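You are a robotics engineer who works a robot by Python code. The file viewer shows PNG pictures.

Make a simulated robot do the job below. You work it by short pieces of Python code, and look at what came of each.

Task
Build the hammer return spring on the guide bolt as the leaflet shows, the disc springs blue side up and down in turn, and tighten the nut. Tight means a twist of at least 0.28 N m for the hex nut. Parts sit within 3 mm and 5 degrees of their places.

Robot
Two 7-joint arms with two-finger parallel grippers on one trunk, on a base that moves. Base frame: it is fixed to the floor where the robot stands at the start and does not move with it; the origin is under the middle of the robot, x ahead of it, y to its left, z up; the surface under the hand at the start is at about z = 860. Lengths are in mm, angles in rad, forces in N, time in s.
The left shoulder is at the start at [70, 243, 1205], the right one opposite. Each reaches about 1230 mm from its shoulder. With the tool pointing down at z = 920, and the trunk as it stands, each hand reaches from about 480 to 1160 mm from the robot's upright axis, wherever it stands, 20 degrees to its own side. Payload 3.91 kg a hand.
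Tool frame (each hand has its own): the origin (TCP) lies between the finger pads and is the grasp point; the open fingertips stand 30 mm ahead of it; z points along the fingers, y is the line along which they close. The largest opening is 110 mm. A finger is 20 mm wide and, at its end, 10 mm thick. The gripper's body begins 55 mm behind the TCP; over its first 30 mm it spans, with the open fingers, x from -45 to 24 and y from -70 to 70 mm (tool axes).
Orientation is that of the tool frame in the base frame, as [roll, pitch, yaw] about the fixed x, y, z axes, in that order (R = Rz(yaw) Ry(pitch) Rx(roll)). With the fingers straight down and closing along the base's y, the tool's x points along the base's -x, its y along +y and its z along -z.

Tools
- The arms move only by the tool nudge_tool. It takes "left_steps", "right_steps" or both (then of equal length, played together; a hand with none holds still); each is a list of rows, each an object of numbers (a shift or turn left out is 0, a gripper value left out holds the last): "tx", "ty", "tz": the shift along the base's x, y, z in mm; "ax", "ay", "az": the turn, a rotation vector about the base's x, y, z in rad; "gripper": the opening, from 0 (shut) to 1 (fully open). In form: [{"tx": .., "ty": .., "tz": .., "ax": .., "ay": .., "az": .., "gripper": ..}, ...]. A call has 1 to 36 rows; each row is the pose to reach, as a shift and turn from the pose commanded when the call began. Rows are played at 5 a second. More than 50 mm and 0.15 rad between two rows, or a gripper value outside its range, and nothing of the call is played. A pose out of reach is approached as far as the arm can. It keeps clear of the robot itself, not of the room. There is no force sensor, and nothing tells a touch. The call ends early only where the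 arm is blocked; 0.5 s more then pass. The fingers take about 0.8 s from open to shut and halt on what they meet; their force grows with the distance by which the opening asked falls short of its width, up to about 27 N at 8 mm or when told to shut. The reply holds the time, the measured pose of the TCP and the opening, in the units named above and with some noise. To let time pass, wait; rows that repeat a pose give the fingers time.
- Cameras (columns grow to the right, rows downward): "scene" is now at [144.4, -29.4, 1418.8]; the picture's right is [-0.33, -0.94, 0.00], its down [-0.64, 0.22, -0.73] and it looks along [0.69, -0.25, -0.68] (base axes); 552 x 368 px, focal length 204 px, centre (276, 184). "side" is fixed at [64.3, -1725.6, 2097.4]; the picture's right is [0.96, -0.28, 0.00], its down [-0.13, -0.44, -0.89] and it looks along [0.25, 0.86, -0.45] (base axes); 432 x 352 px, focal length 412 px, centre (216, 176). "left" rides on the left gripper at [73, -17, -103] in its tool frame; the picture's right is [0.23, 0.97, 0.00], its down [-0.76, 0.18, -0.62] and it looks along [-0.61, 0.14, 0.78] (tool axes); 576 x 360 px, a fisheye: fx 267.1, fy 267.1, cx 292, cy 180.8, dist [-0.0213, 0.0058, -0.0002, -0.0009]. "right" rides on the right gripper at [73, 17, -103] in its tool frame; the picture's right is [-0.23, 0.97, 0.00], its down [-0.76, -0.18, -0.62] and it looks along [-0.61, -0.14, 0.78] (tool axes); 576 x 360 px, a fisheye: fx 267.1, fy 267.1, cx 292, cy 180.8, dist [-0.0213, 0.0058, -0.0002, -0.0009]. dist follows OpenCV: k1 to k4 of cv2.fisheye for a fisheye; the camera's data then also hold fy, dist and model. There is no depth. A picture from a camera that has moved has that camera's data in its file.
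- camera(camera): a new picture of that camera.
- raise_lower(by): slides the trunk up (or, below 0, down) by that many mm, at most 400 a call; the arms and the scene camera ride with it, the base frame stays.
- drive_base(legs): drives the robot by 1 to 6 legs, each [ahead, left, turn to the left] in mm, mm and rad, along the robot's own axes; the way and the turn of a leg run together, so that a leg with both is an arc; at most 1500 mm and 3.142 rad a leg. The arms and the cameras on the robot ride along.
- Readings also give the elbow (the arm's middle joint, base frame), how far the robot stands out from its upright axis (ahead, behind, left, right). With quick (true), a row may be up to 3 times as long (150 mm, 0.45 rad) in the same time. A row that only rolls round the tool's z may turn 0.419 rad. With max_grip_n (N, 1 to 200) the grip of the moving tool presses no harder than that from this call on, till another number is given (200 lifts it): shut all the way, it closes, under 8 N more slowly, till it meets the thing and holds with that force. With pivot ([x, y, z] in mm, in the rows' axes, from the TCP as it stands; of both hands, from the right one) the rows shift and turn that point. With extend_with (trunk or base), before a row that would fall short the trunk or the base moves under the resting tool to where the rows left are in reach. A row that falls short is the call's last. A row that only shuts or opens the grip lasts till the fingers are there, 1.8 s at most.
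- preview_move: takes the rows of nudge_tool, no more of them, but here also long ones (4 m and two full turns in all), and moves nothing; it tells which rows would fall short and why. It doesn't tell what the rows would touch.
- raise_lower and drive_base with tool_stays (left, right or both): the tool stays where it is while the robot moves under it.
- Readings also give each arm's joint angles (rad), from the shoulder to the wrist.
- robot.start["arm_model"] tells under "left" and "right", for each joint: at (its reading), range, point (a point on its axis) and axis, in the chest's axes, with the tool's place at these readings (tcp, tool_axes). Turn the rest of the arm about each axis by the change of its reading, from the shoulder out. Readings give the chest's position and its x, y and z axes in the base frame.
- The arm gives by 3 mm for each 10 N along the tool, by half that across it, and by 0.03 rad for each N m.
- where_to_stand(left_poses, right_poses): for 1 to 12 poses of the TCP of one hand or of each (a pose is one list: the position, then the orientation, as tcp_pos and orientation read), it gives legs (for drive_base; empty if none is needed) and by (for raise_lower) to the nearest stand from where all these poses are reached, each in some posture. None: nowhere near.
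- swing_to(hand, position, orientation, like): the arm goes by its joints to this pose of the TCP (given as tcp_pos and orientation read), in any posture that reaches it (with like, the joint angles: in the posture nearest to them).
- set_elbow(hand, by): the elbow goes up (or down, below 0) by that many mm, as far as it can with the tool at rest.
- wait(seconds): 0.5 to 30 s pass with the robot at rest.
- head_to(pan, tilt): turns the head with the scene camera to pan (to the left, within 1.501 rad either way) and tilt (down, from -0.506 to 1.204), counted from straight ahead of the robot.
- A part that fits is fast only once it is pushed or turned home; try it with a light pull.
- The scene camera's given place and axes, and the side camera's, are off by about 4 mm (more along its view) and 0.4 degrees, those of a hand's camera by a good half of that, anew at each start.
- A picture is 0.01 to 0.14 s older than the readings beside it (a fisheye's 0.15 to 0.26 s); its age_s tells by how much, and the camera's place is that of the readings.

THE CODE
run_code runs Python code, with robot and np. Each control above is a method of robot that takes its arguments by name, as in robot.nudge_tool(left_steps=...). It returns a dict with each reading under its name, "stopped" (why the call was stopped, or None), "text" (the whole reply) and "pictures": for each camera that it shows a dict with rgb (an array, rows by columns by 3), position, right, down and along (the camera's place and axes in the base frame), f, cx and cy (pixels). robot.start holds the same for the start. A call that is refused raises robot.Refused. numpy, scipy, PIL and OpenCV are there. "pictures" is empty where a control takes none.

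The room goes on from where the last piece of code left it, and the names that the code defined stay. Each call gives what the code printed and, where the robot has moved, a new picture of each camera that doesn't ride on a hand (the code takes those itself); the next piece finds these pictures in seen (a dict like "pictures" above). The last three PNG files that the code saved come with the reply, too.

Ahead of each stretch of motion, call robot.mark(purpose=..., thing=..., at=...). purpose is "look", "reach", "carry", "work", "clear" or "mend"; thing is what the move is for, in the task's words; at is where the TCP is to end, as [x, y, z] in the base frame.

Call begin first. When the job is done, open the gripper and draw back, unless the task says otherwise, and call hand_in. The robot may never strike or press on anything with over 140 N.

Request:
begin()

```text
The code runs in /workdir/runs/start0.
time: 0.0
left_tcp_pos: [876.3, 222.5, 1136.1]
left_orientation: [3.141, -0.001, -3.141]
left_finger_gap: 110.0
left_joint angles: [1.745, 0.702, -1.59, 1.522, -1.449, 1.665, -2.316]
left_elbow: [501.3, 562.0, 1279.3]
right_tcp_pos: [763.3, -366.4, 1134.2]
right_orientation: [-3.141, -0.002, 3.141]
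right_finger_gap: 110.1
right_joint angles: [1.251, 0.934, -0.894, 1.81, -1.676, 2.012, -2.354]
right_elbow: [404.6, -660.2, 1119.6]
trunk travel left (down, up): [-650.0, 290.0]
robot x, y, heading: [1.2, -0.6, -0.002]
stands out: [937.0, 270.0, 647.0, 760.0]
chest position: [12.6, -1.3, 1204.0]
chest axes: [[0.9999, 0.0, -0.0104], [0.0, 1.0, 0.001], [0.0104, -0.001, 0.9999]]
head pan, tilt: [-0.339, 0.738]
at 0 s; pictures: scene, side
```

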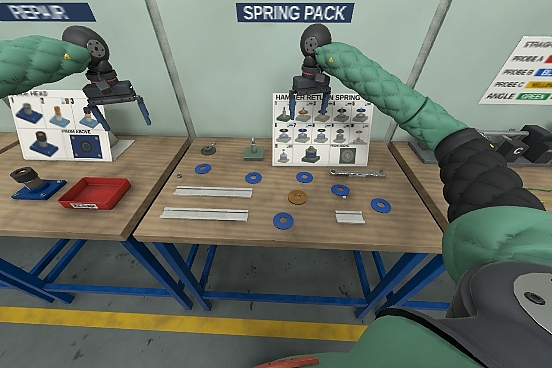

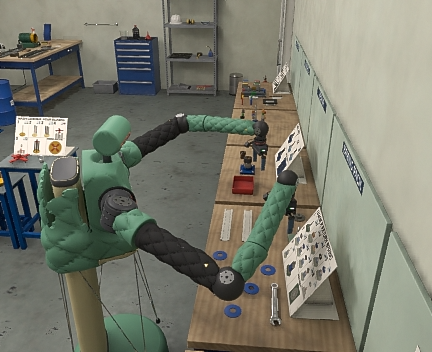

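```python
from PIL import Image
import cv2, json
print(robot.start.keys())
print(robot.start['text'])
print(json.dumps(robot.start['arm_model'],default=str))
def save(p,name,scale=2,crop=None):
    im=Image.fromarray(p['rgb'] if isinstance(p,dict) else p)
    if crop: im=im.crop(crop)
    im=im.resize((int(im.width*scale),int(im.height*scale)),Image.LANCZOS)
    im.save(name)
P={}
for c in ['scene','left','right']:
    r=robot.camera(camera=c)
    P[c]=r['pictures'][c]
    print({k:v for k,v in P[c].items() if k!='rgb'})
save(P['scene'],'a.png',5,(140,80,420,250))
save(P['left'],'b.png',2)
save(P['right'],'c.png',2.5)
```

```text
dict_keys(['stopped', 'text', 'time', 'left_tcp_pos', 'left_orientation', 'left_finger_gap', 'left_joint angles', 'left_elbow', 'right_tcp_pos', 'right_orientation', 'right_finger_gap', 'right_joint angles', 'right_elbow', 'trunk travel left (down, up)', 'robot x, y, heading', 'stands out', 'chest position', 'chest axes', 'head pan, tilt', 'pictures', 'arm_model'])
time: 0.0
left_tcp_pos: [876.3, 222.5, 1136.1]
left_orientation: [3.141, -0.001, -3.141]
left_finger_gap: 110.0
left_joint angles: [1.745, 0.702, -1.59, 1.522, -1.449, 1.665, -2.316]
left_elbow: [501.3, 562.0, 1279.3]
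right_tcp_pos: [763.3, -366.4, 1134.2]
right_orientation: [-3.141, -0.002, 3.141]
right_finger_gap: 110.1
right_joint angles: [1.251, 0.934, -0.894, 1.81, -1.676, 2.012, -2.354]
right_elbow: [404.6, -660.2, 1119.6]
trunk travel left (down, up): [-650.0, 290.0]
robot x, y, heading: [1.2, -0.6, -0.002]
stands out: [937.0, 270.0, 647.0, 760.0]
chest position: [12.6, -1.3, 1204.0]
chest axes: [[0.9999, 0.0, -0.0104], [0.0, 1.0, 0.001], [0.0104, -0.001, 0.9999]]
head pan, tilt: [-0.339, 0.738]
{"left": {"at": [1.7455, 0.70197, -1.58912, 1.52263, -1.44915, 1.66504, -2.31623], "range": [[-1.15192, 2.96706], [-0.40143, 2.56563], [-2.56563, 2.56563], [0.03491, 2.51327], [-2.86234, 2.86234], [-2.00713, 2.00713], [-3.00197, 3.00197]], "point": [[57.4, 157.0, 1.2], [57.4, 243.7, 1.1], [179.2, 348.5, 23.8], [487.0, 564.6, 80.5], [621.2, 473.1, 102.8], [849.8, 224.9, 139.5], [850.9, 224.8, 84.5]], "axis": [[0.0, -1.0, 0.001], [-0.184, 0.001, 0.9829], [-0.7505, -0.6459, -0.1399], [0.1723, 0.0131, -0.985], [-0.6734, 0.7313, -0.1081], [0.7345, 0.6784, 0.0142], [-0.0201, 0.0007, 0.9998]], "slides": [false, false, false, false, false, false, false], "tcp": [853.6, 224.7, -50.4], "tool_axes": [[-0.9998, -0.0001, -0.0201], [-0.0001, 1.0, -0.0007], [0.0201, -0.0007, -0.9998]]}, "right": {"at": [1.25192, 0.9334, -0.89308, 1.81043, -1.67482, 2.01167, -2.35462], "range": [[-1.15192, 2.96706], [-0.40143, 2.56563], [-2.56563, 2.56563], [0.03491, 2.51327], [-2.86234, 2.86234], [-2.00713, 2.00713], [-3.00197, 3.00197]], "point": [[57.4, -154.7, 1.5], [57.4, -241.3, 1.6], [149.4, -371.7, -27.6], [393.3, -658.8, -80.6], [521.3, -581.3, -13.5], [735.0, -363.5, 135.2], [736.1, -363.6, 80.2]], "axis": [[0.0, -1.0, 0.001], [-0.3035, -0.0009, -0.9528], [0.567, -0.8038, -0.1798], [-0.2437, -0.3723, 0.8956],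 [0.6298, 0.6415, 0.438], [-0.7083, 0.7058, -0.0153], [0.0197, -0.0018, -0.9998]], "slides": [false, false, false, false, false, false, false], "tcp": [738.8, -363.8, -54.7], "tool_axes": [[-0.9998, -0.0003, -0.0197], [-0.0002, 1.0, -0.0018], [0.0197, -0.0018, -0.9998]]}}
{'position': array([ 144.4,  -29.4, 1418.8]), 'right': array([-0.3324, -0.9431,  0.0025]), 'down': array([-0.6418,  0.2242, -0.7333]), 'along': array([ 0.691 , -0.2454, -0.6799]), 'f': 203.7, 'cx': 276.0, 'cy': 184.0, 'age_s': 0.029}
{'position': array([ 803.8,  204.6, 1237.7]), 'right': array([-0.2273,  0.9738,  0.0017]), 'down': array([0.7615, 0.1767, 0.6236]), 'along': array([ 0.6071,  0.1431, -0.7817]), 'f': 267.1, 'cx': 292.0, 'cy': 180.8, 'fy': 267.1, 'dist': array([-0.0213,  0.0058, -0.0002, -0.0009]), 'model': 'fisheye', 'age_s': 0.161}
{'position': array([ 690.9, -349.8, 1235.4]), 'right': array([ 2.265e-01,  9.740e-01, -9.000e-04]), 'down': array([ 0.7627, -0.1767,  0.6222]), 'along': array([ 0.6058, -0.1415, -0.7829]), 'f': 267.1, 'cx': 292.0, 'cy': 180.8, 'fy': 267.1, 'dist': array([-0.0213,  0.0058, -0.0002, -0.0009]), 'model': 'fisheye', 'age_s': 0.225}
at 0 s; pictures: a.png, b.png, c.png
```

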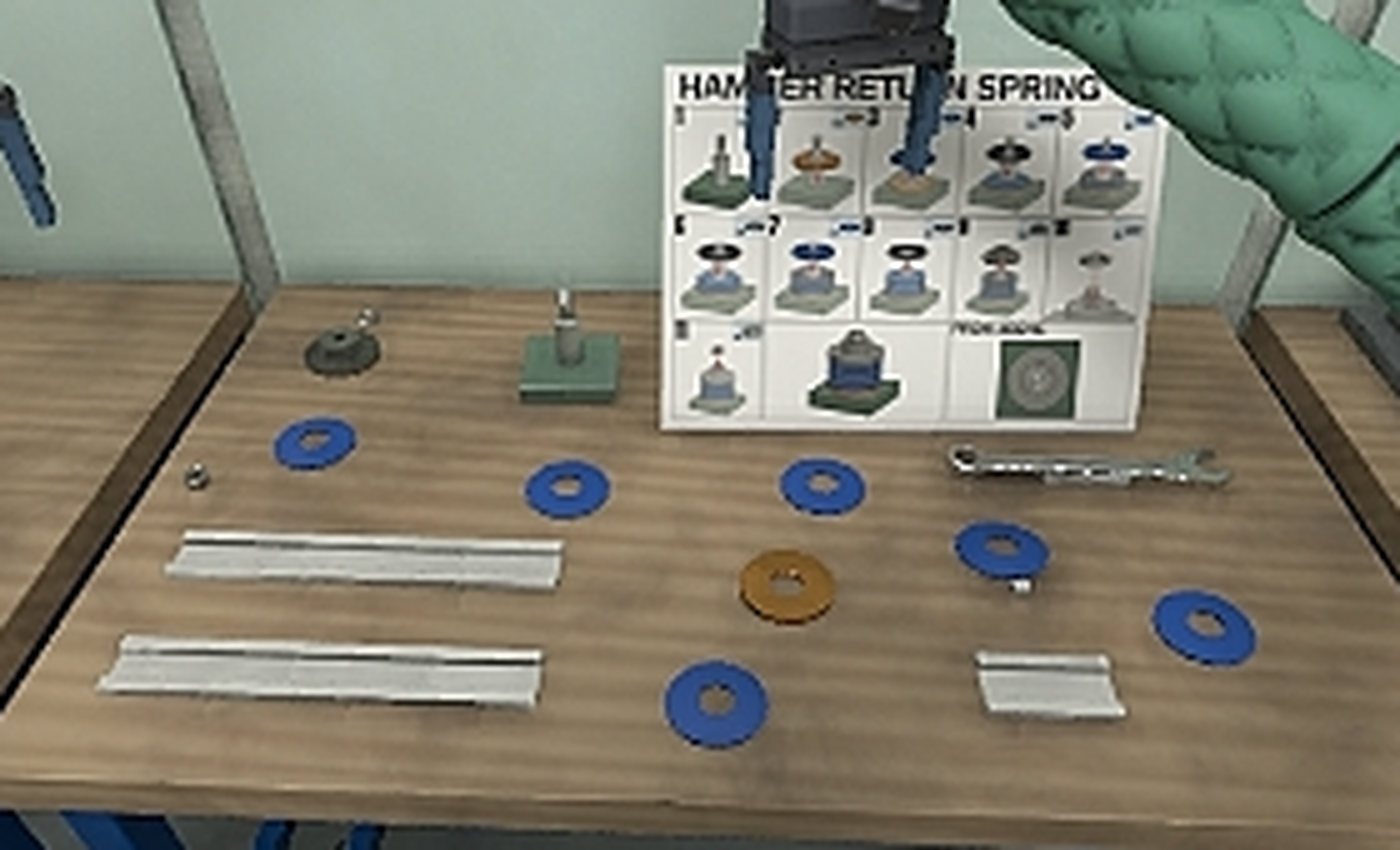

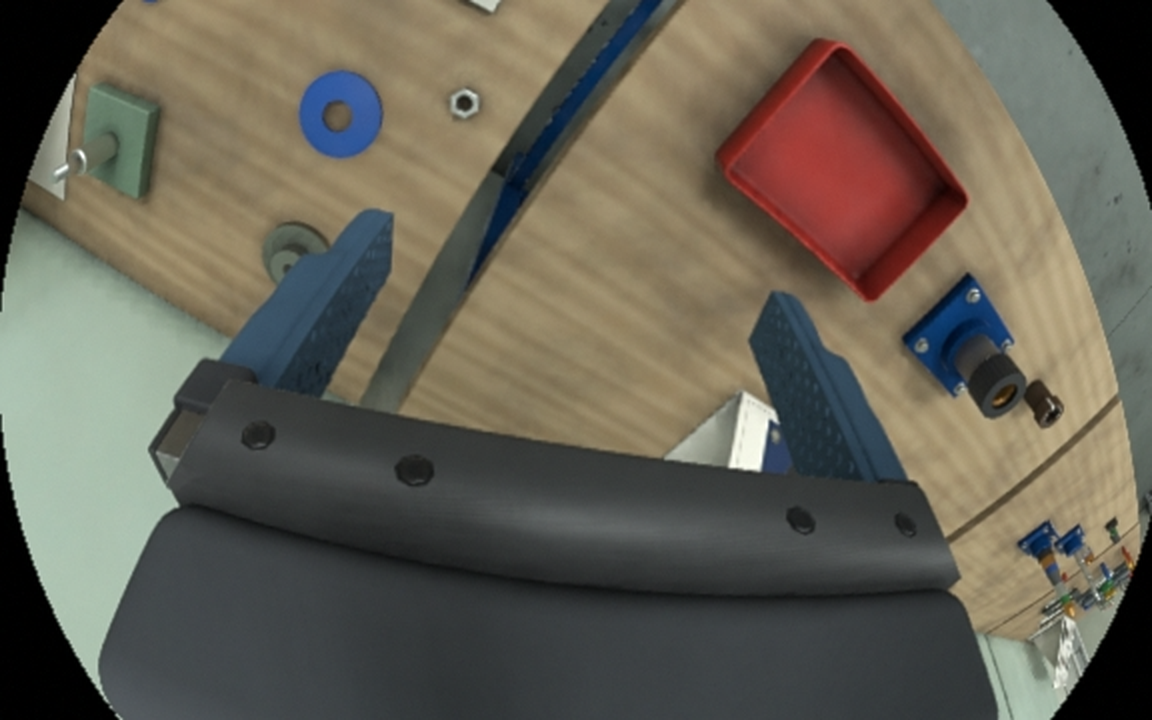

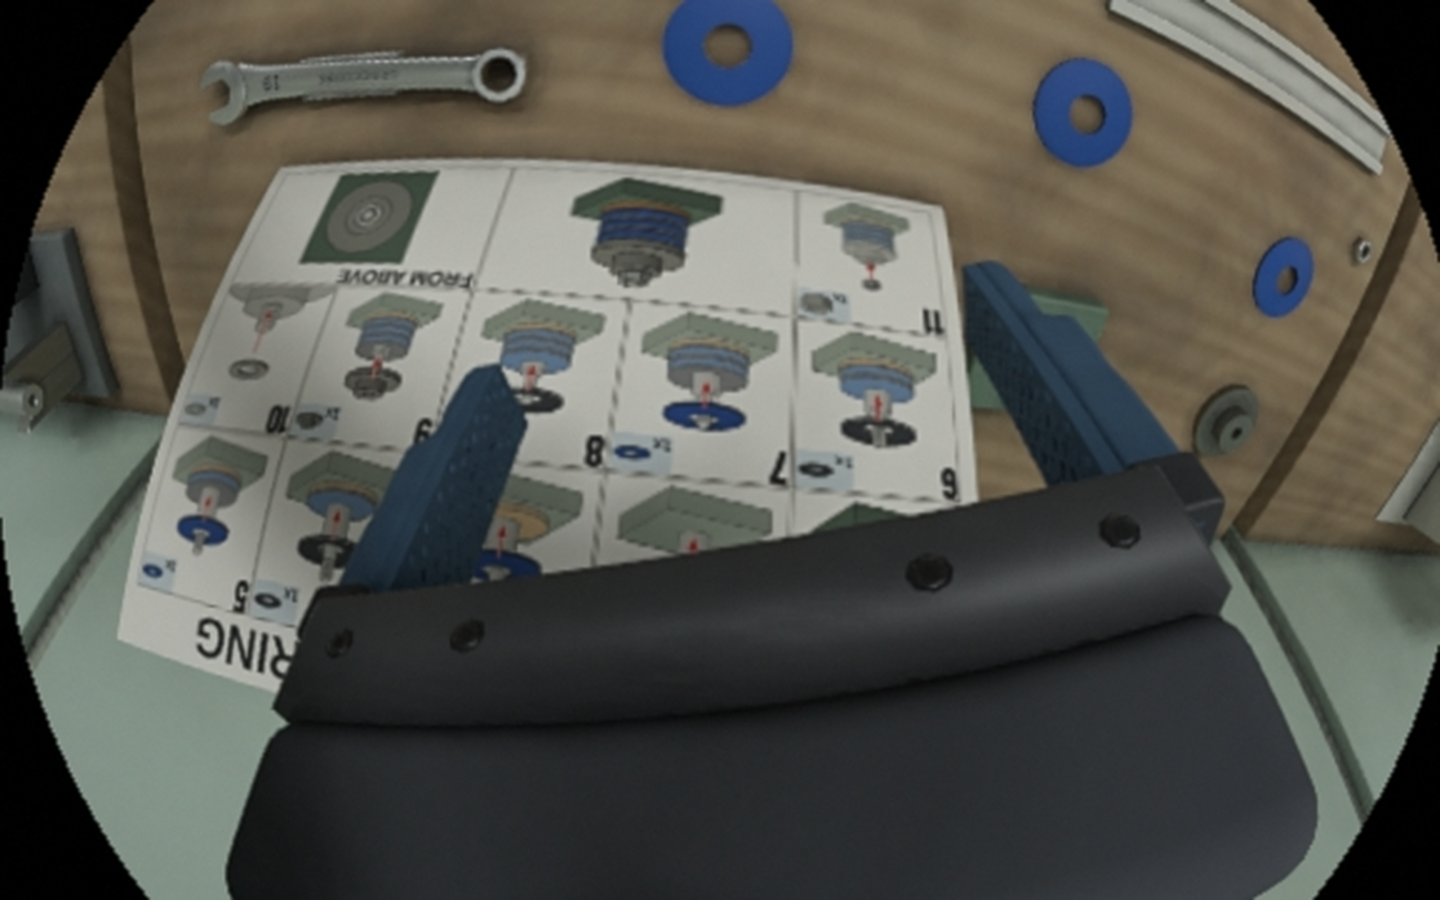

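```python
from scipy.spatial.transform import Rotation as Rot
def proj(p,X):
    X=np.asarray(X,float); d=X-p['position']
    x=d@p['right']; y=d@p['down']; z=d@p['along']
    if p.get('model')=='fisheye':
        r=np.hypot(x,y); th=np.arctan2(r,z); k=p['dist']
        td=th*(1+k[0]*th**2+k[1]*th**4+k[2]*th**6+k[3]*th**8)
        s=td/np.maximum(r,1e-9)
        return np.stack([p['cx']+p['f']*x*s,p['cy']+p['f']*y*s],-1)
    return np.stack([p['cx']+p['f']*x/z,p['cy']+p['f']*y/z],-1)
def ray(p,uv):
    uv=np.asarray(uv,float)
    a=(uv[...,0]-p['cx'])/p['f']; b=(uv[...,1]-p['cy'])/p['f']
    if p.get('model')=='fisheye':
        td=np.hypot(a,b); th=td.copy(); k=p['dist']
        for i in range(12):
            th=td/(1+k[0]*th**2+k[1]*th**4+k[2]*th**6+k[3]*th**8)
        s=np.sin(th)/np.maximum(td,1e-9)
        x,y,z=a*s,b*s,np.cos(th)
    else:
        x,y,z=a,b,np.ones_like(a)
    d=x[...,None]*p['right']+y[...,None]*p['down']+z[...,None]*p['along']
    return d/np.linalg.norm(d,axis=-1,keepdims=True)
def onz(p,uv,z):
    d=ray(p,uv); t=(z-p['position'][2])/d[...,2]
    return p['position']+d*t[...,None]
def avg(c,n=8):
    ps=[robot.camera(camera=c)['pictures'][c] for i in range(n)]
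    p=dict(ps[-1]); p['rgb']=np.clip(np.mean([q['rgb'].astype(float) for q in ps],0)+.5,0,255).astype(np.uint8)
    for k in ['position','right','down','along']: p[k]=np.mean([q[k] for q in ps],0)
    return p
def warp(p,O,U,V,w,h):
    uu,vv=np.meshgrid(np.arange(w),np.arange(h))
    X=np.array(O,float)+uu[...,None]*np.array(U,float)+vv[...,None]*np.array(V,float)
    uv=proj(p,X).astype(np.float32)
    return cv2.remap(p['rgb'],uv[...,0],uv[...,1],cv2.INTER_CUBIC)
def top(p,x0,x1,y0,y1,z,s=2,grid=50):
    # picture up = +x, right = -y
    im=warp(p,[x1,y1,z],[0,-1/s,0],[-1/s,0,0],int((y1-y0)*s),int((x1-x0)*s)).copy()
    if grid:
        for x in np.arange(np.ceil(x0/grid)*grid,x1,grid):
            v=int((x1-x)*s); cv2.line(im,(0,v),(12,v),(255,255,0),1); cv2.putText(im,str(int(x)),(14,v+4),0,0.4,(255,255,0),1)
            for y in np.arange(np.ceil(y0/grid)*grid,y1,grid):
                cv2.circle(im,(int((y1-y)*s),v),1,(255,0,0),-1)
        for y in np.arange(np.ceil(y0/grid)*grid,y1,grid):
            u=int((y1-y)*s); cv2.line(im,(u,0),(u,12),(255,255,0),1); cv2.putText(im,str(int(y)),(u-14,24),0,0.4,(255,255,0),1)
    return im
def look(p,target,up,fov,w=900,h=700):
    z=np.array(target,float)-p['position']; z/=np.linalg.norm(z)
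    x=np.cross(z,up); x/=np.linalg.norm(x); y=np.cross(z,x)
    f=w/2/np.tan(fov/2)
    return warp(p,p['position']+z*f-x*w/2-y*h/2,x,y,w,h)
S0=avg('scene',12); L0=avg('left',8); R0=avg('right',8); SD0=avg('side',8)
Image.fromarray(top(S0,450,1050,-700,200,860,1.7)).save('a.png')
Image.fromarray(look(R0,[900,-380,950],[0,0,1],1.5,1500,1200)).save('b.png')
save(S0,'c.png',10,(265,85,380,172))
```

```text
at 0 s; pictures: a.png, b.png, c.png
```

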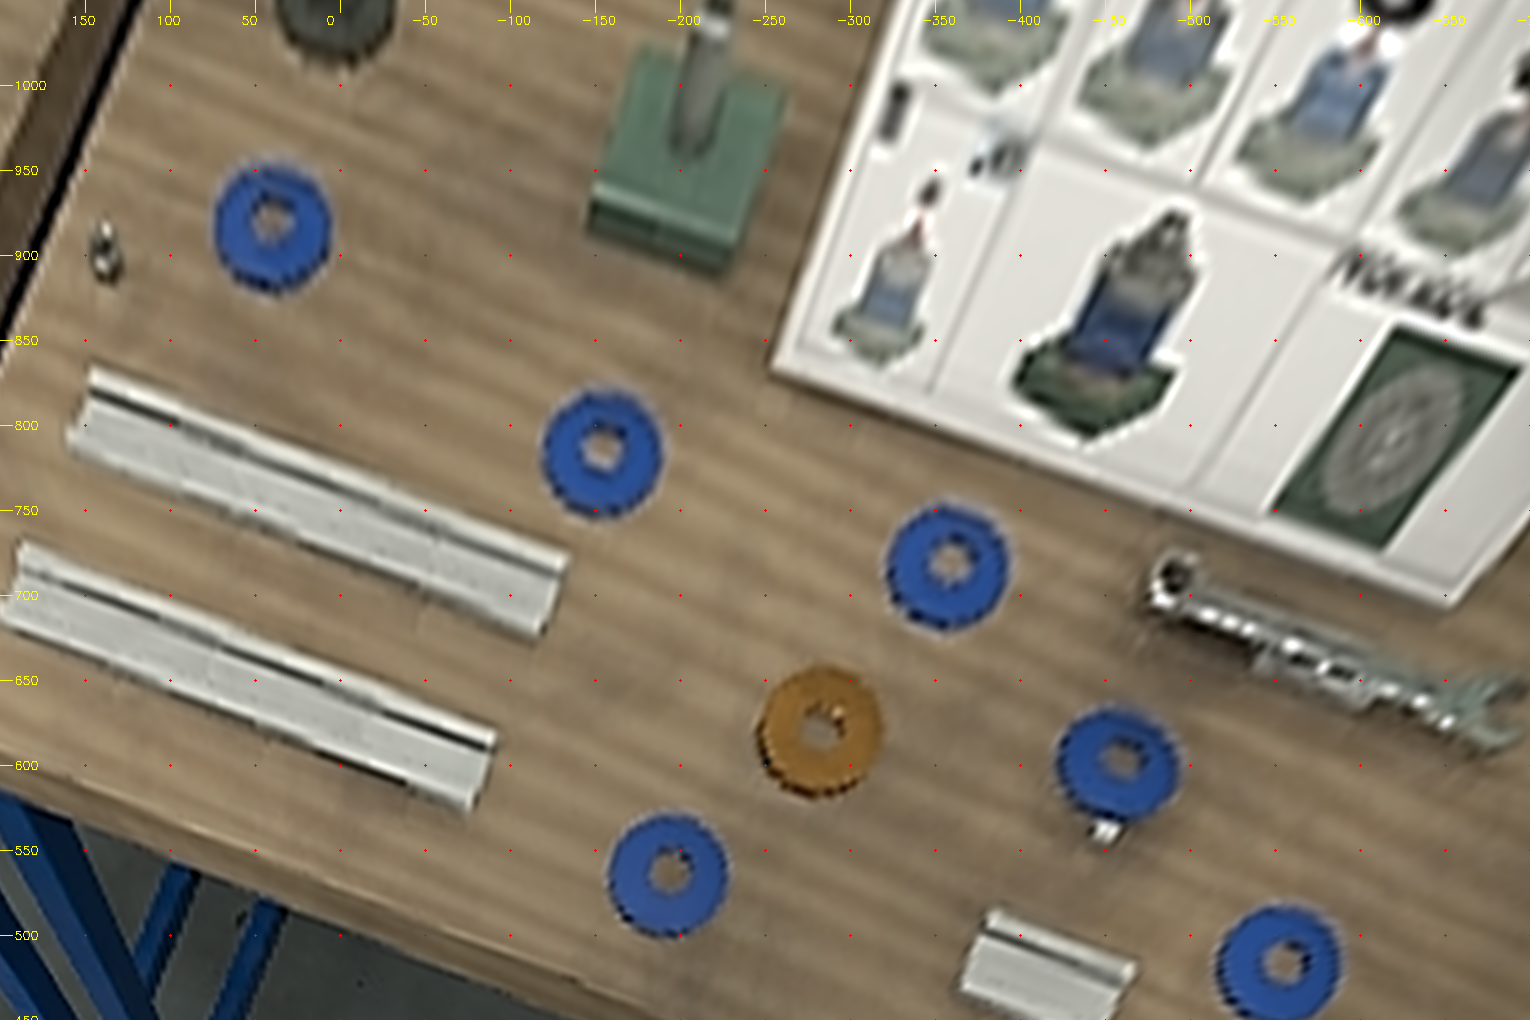

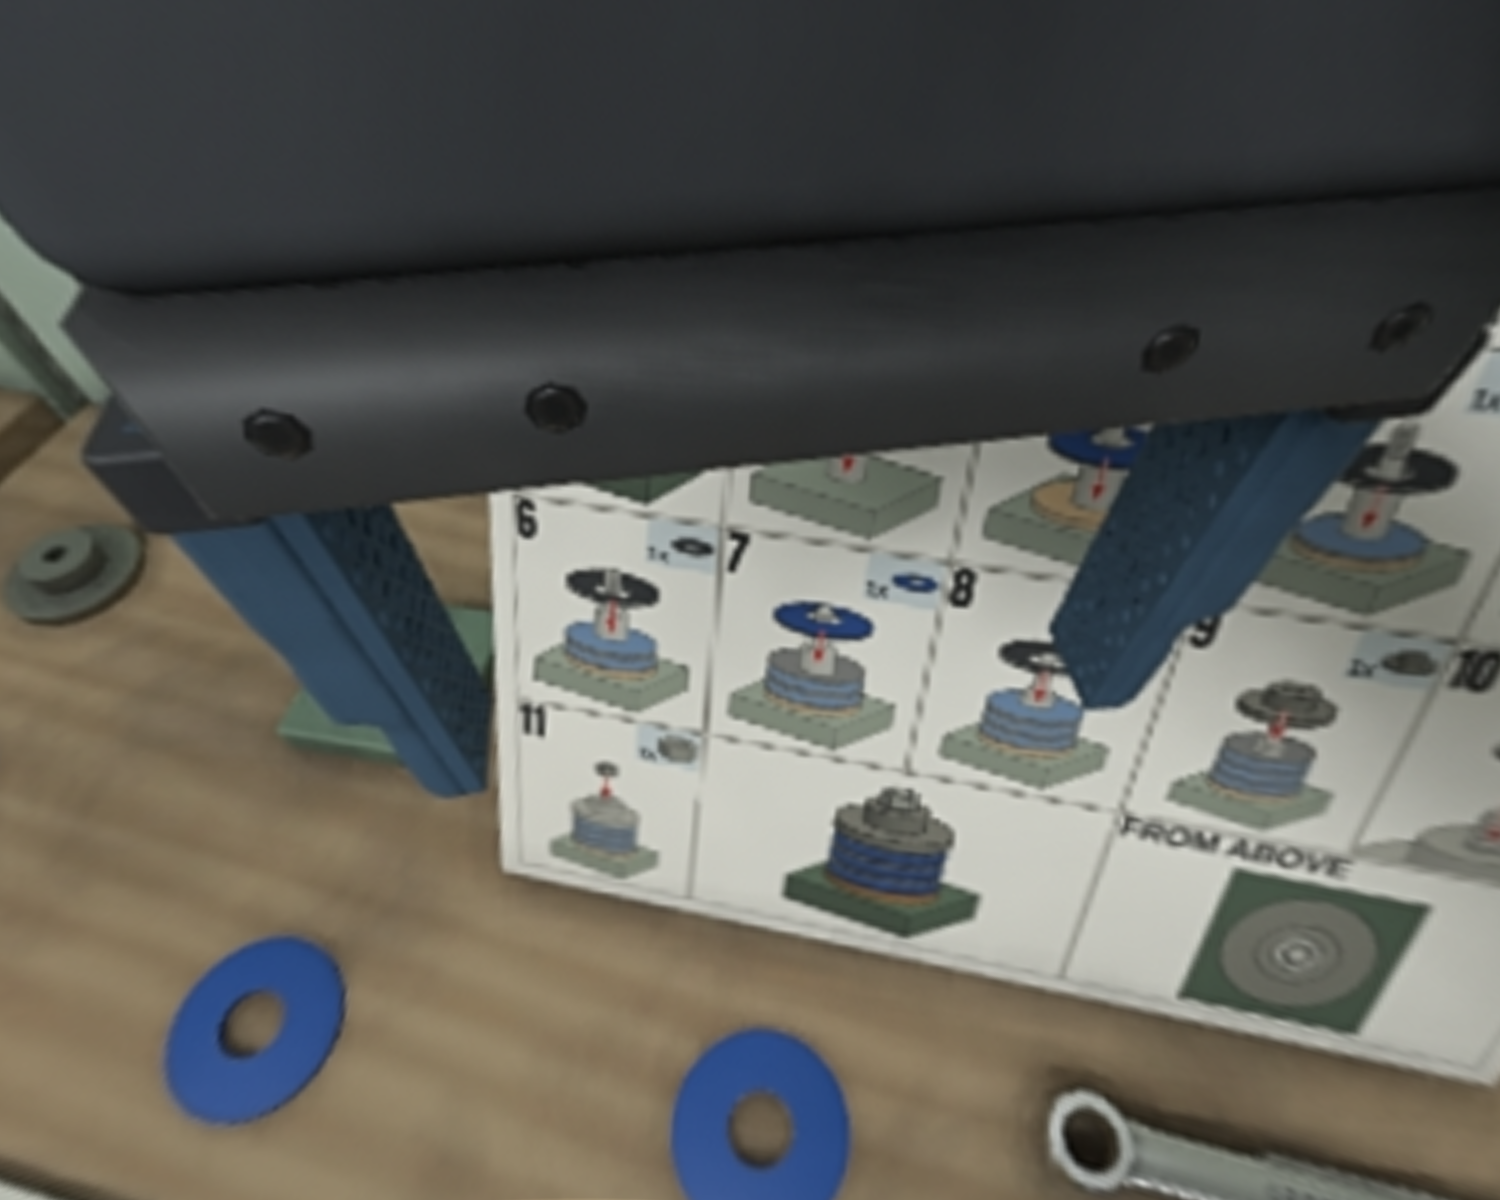

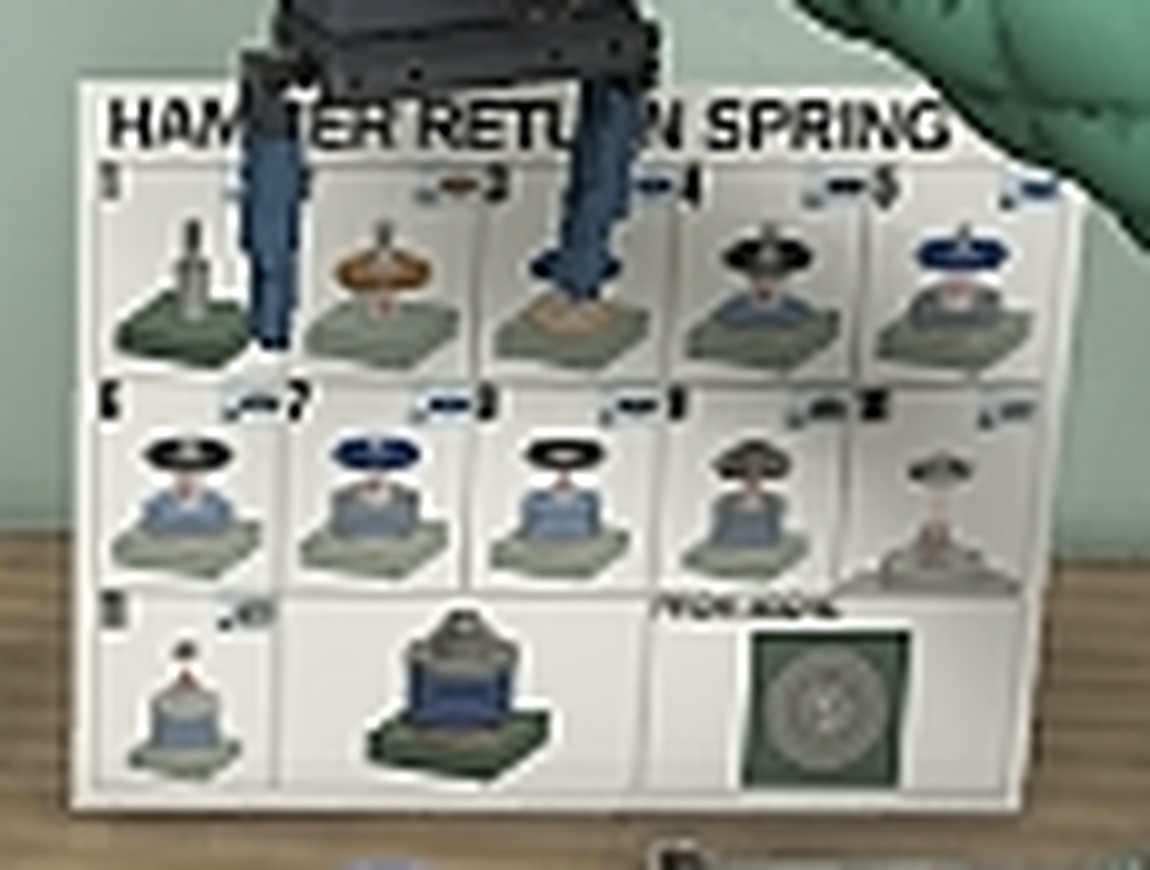

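```python
save(S0,'a.png',14,(310,160,400,230))
save(S0,'b.png',14,(170,130,270,200))
save(SD0,'c.png',7,(180,130,350,345))
```

```text
at 0 s; pictures: a.png, b.png, c.png
```

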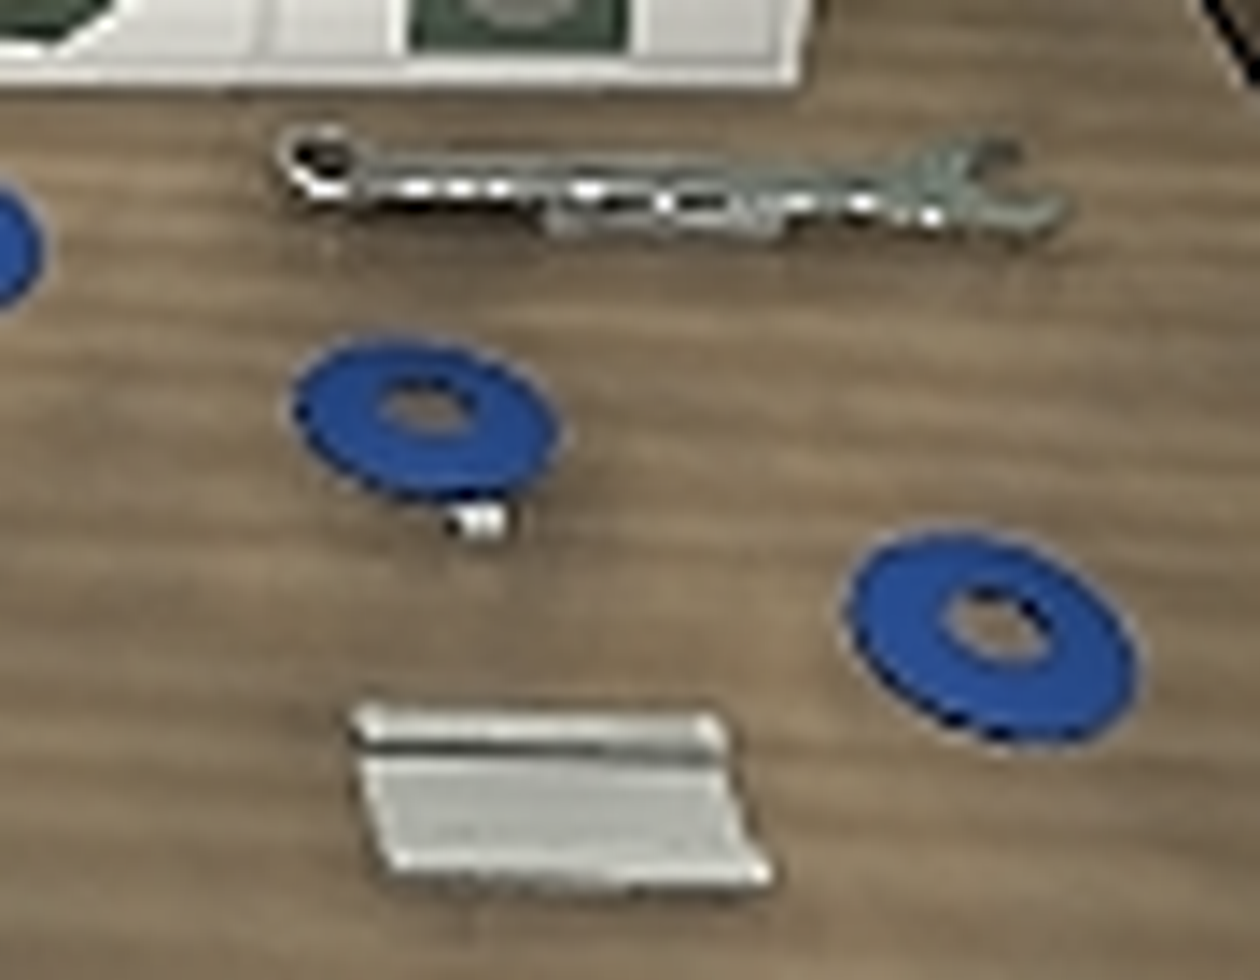

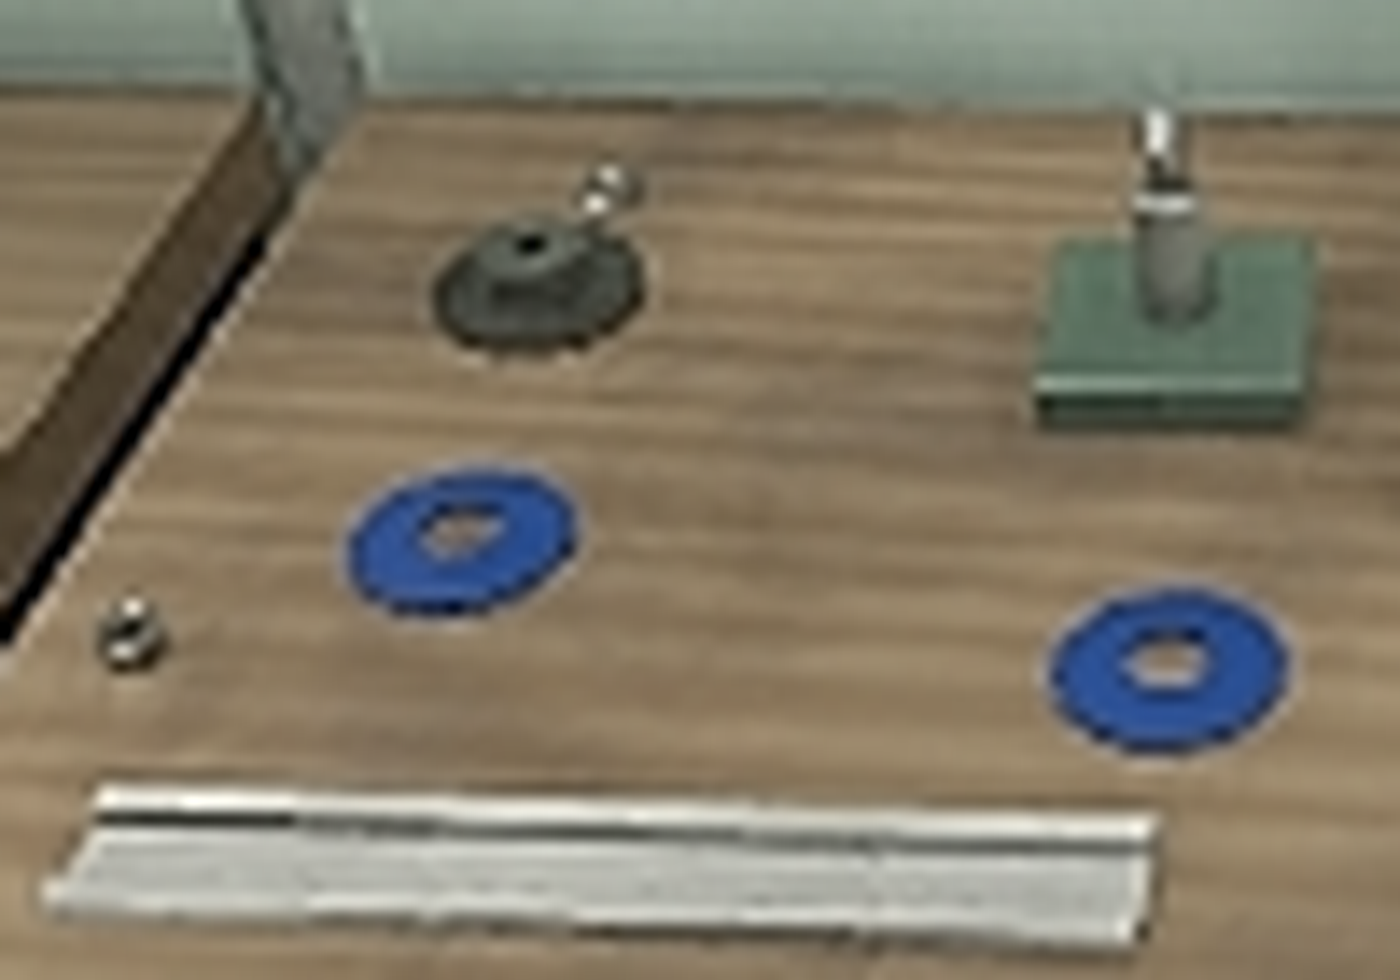

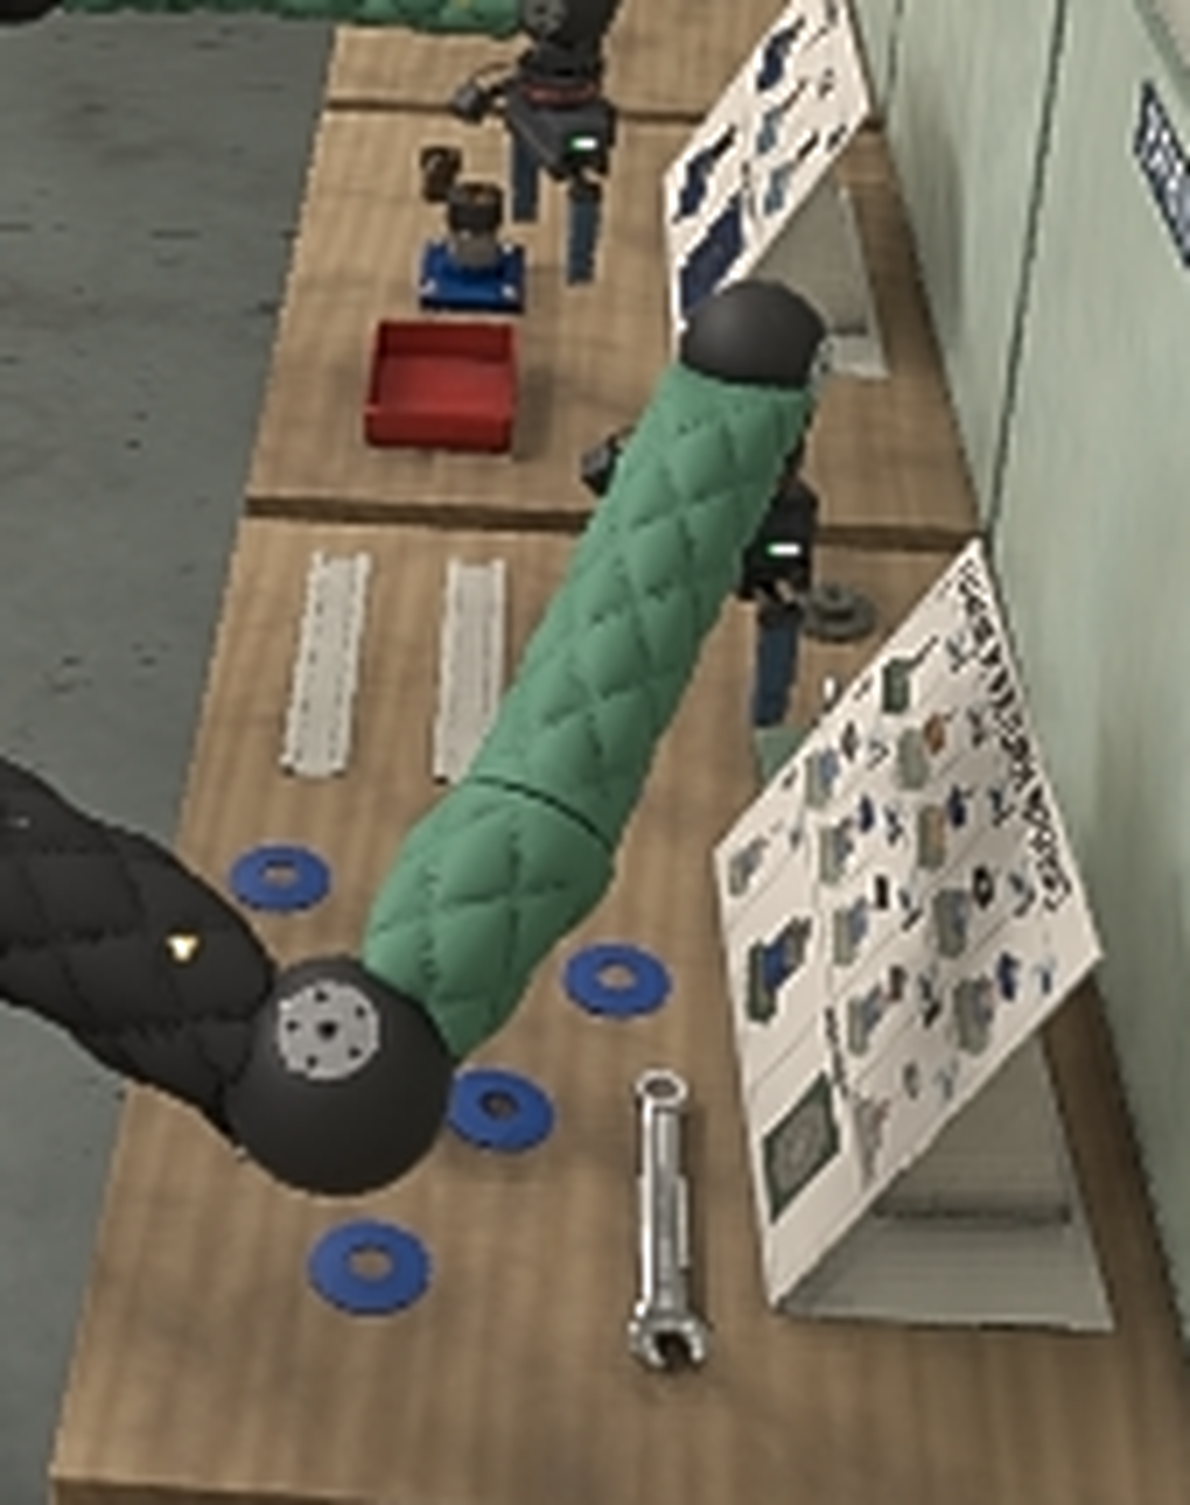

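```python
Image.fromarray(top(L0,750,1200,-300,250,860,2.5)).save('a.png')
Image.fromarray(top(R0,550,1200,-750,200,860,1.6)).save('b.png')
Image.fromarray(look(R0,[790,-560,950],[0,0,1],1.1,1200,1200)).save('c.png')
```

```text
at 0 s; pictures: a.png, b.png, c.png
```

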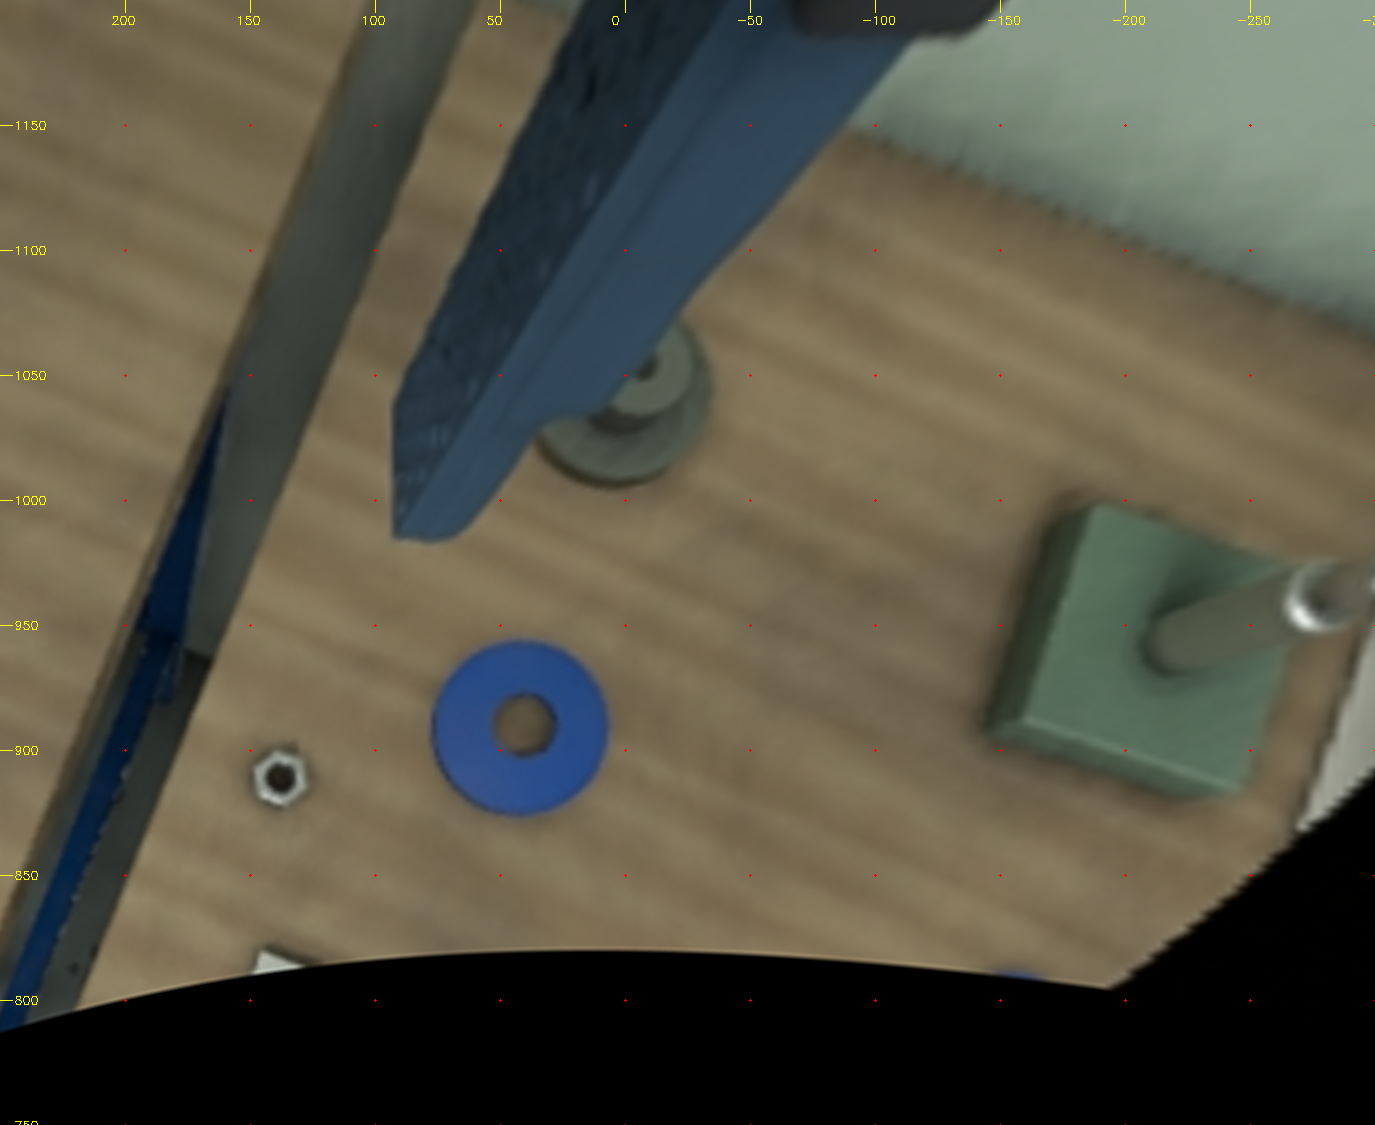

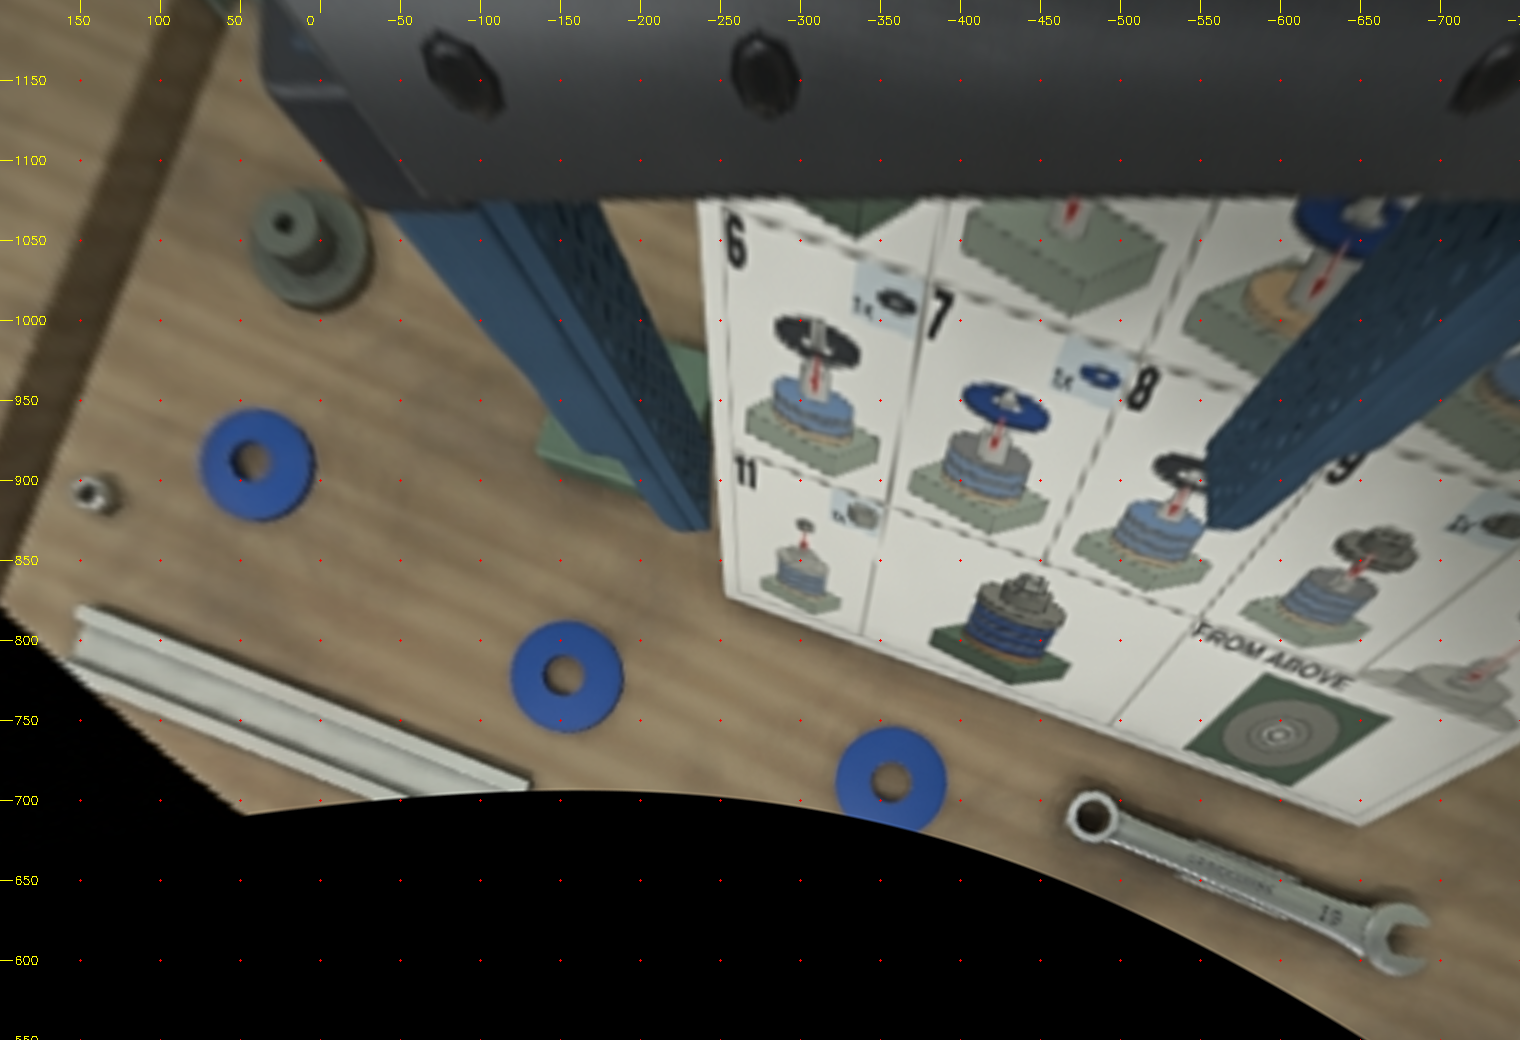

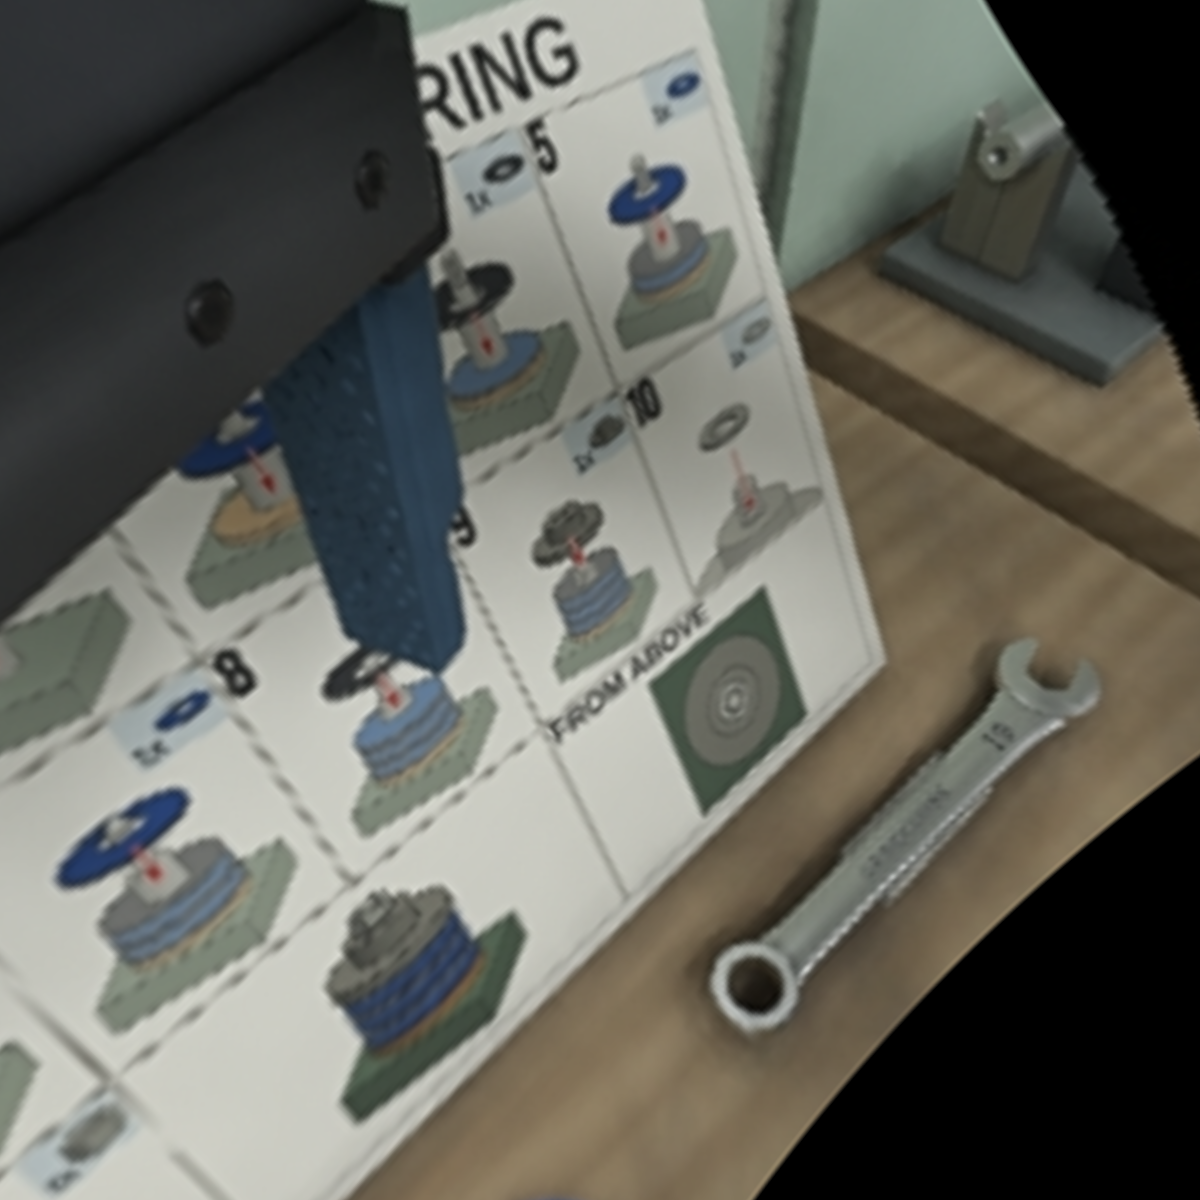

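```python
def tri(obs):
    A=np.zeros((3,3)); b=np.zeros(3)
    for p,uv in obs:
        d=ray(p,np.array(uv,float)); M=np.eye(3)-np.outer(d,d); A+=M; b+=M@p['position']
    X=np.linalg.solve(A,b)
    return X,[np.round(proj(p,X)-uv,1) for p,uv in obs]
np.set_printoptions(precision=2,suppress=True,linewidth=160)
sc=lambda u,v:(265+u/10-.5,85+v/10-.5)
sd=lambda u,v:(180+u/7-.5,130+v/7-.5)
print('TL',tri([(S0,sc(80,82)),(SD0,sd(977,538))]))
print('BL',tri([(S0,sc(70,808)),(SD0,sd(714,850))]))
print('BR',tri([(S0,sc(1022,812)),(SD0,sd(772,1310))]))
print('TR',tri([(R0,(118/2.5-.5,638/2.5-.5)),(SD0,sd(1102,955))]))
s2=lambda u,v:(170+u/14-.5,130+v/14-.5)
print('bolt top',tri([(S0,s2(1158,110)),(L0,(58/2-.5,176/2-.5)),(SD0,sd(830,680))]))
print('shoulder',tri([(S0,s2(1165,195)),(L0,(77/2-.5,161/2-.5))]))
print('block FL top',tri([(S0,s2(1035,382)),(L0,(149/2-.5,101/2-.5))]))
print('washer',onz(S0,np.array(s2(608,190)),865))
rs=[robot.camera(camera='side') for i in range(20)]
print(rs[0].keys())
print(rs[0]['text'])
```

```text
TL (array([ 963.66, -304.88, 1124.07]), [array([0.3, 0.6]), array([ 0.1, -0.5])])
BL (array([ 823.63, -251.18,  864.29]), [array([0.4, 0.8]), array([ 0.4, -0.7])])
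BR (array([ 682.52, -649.02,  862.82]), [array([0.6, 1. ]), array([ 0.9, -0.9])])
TR (array([ 822.92, -698.21, 1120.83]), [array([-0.4, -1.7]), array([ 0.4, -0.4])])
bolt top (array([ 933.02, -197.04,  951.94]), [array([0.1, 1.2]), array([-0.7, -1.3]), array([ 1. , -0.9])])
shoulder (array([ 933.2 , -196.94,  926.47]), [array([-0. ,  0.1]), array([-0.3,  0.2])])
block FL top (array([ 897.25, -139.65,  885.77]), [array([-0.5,  1. ]), array([-2.4,  1.7])])
washer [1102.69  -27.78  865.  ]
dict_keys(['stopped', 'text', 'taken', 'pictures'])
taken
at 0 s; pictures: none, as the robot has not moved
```

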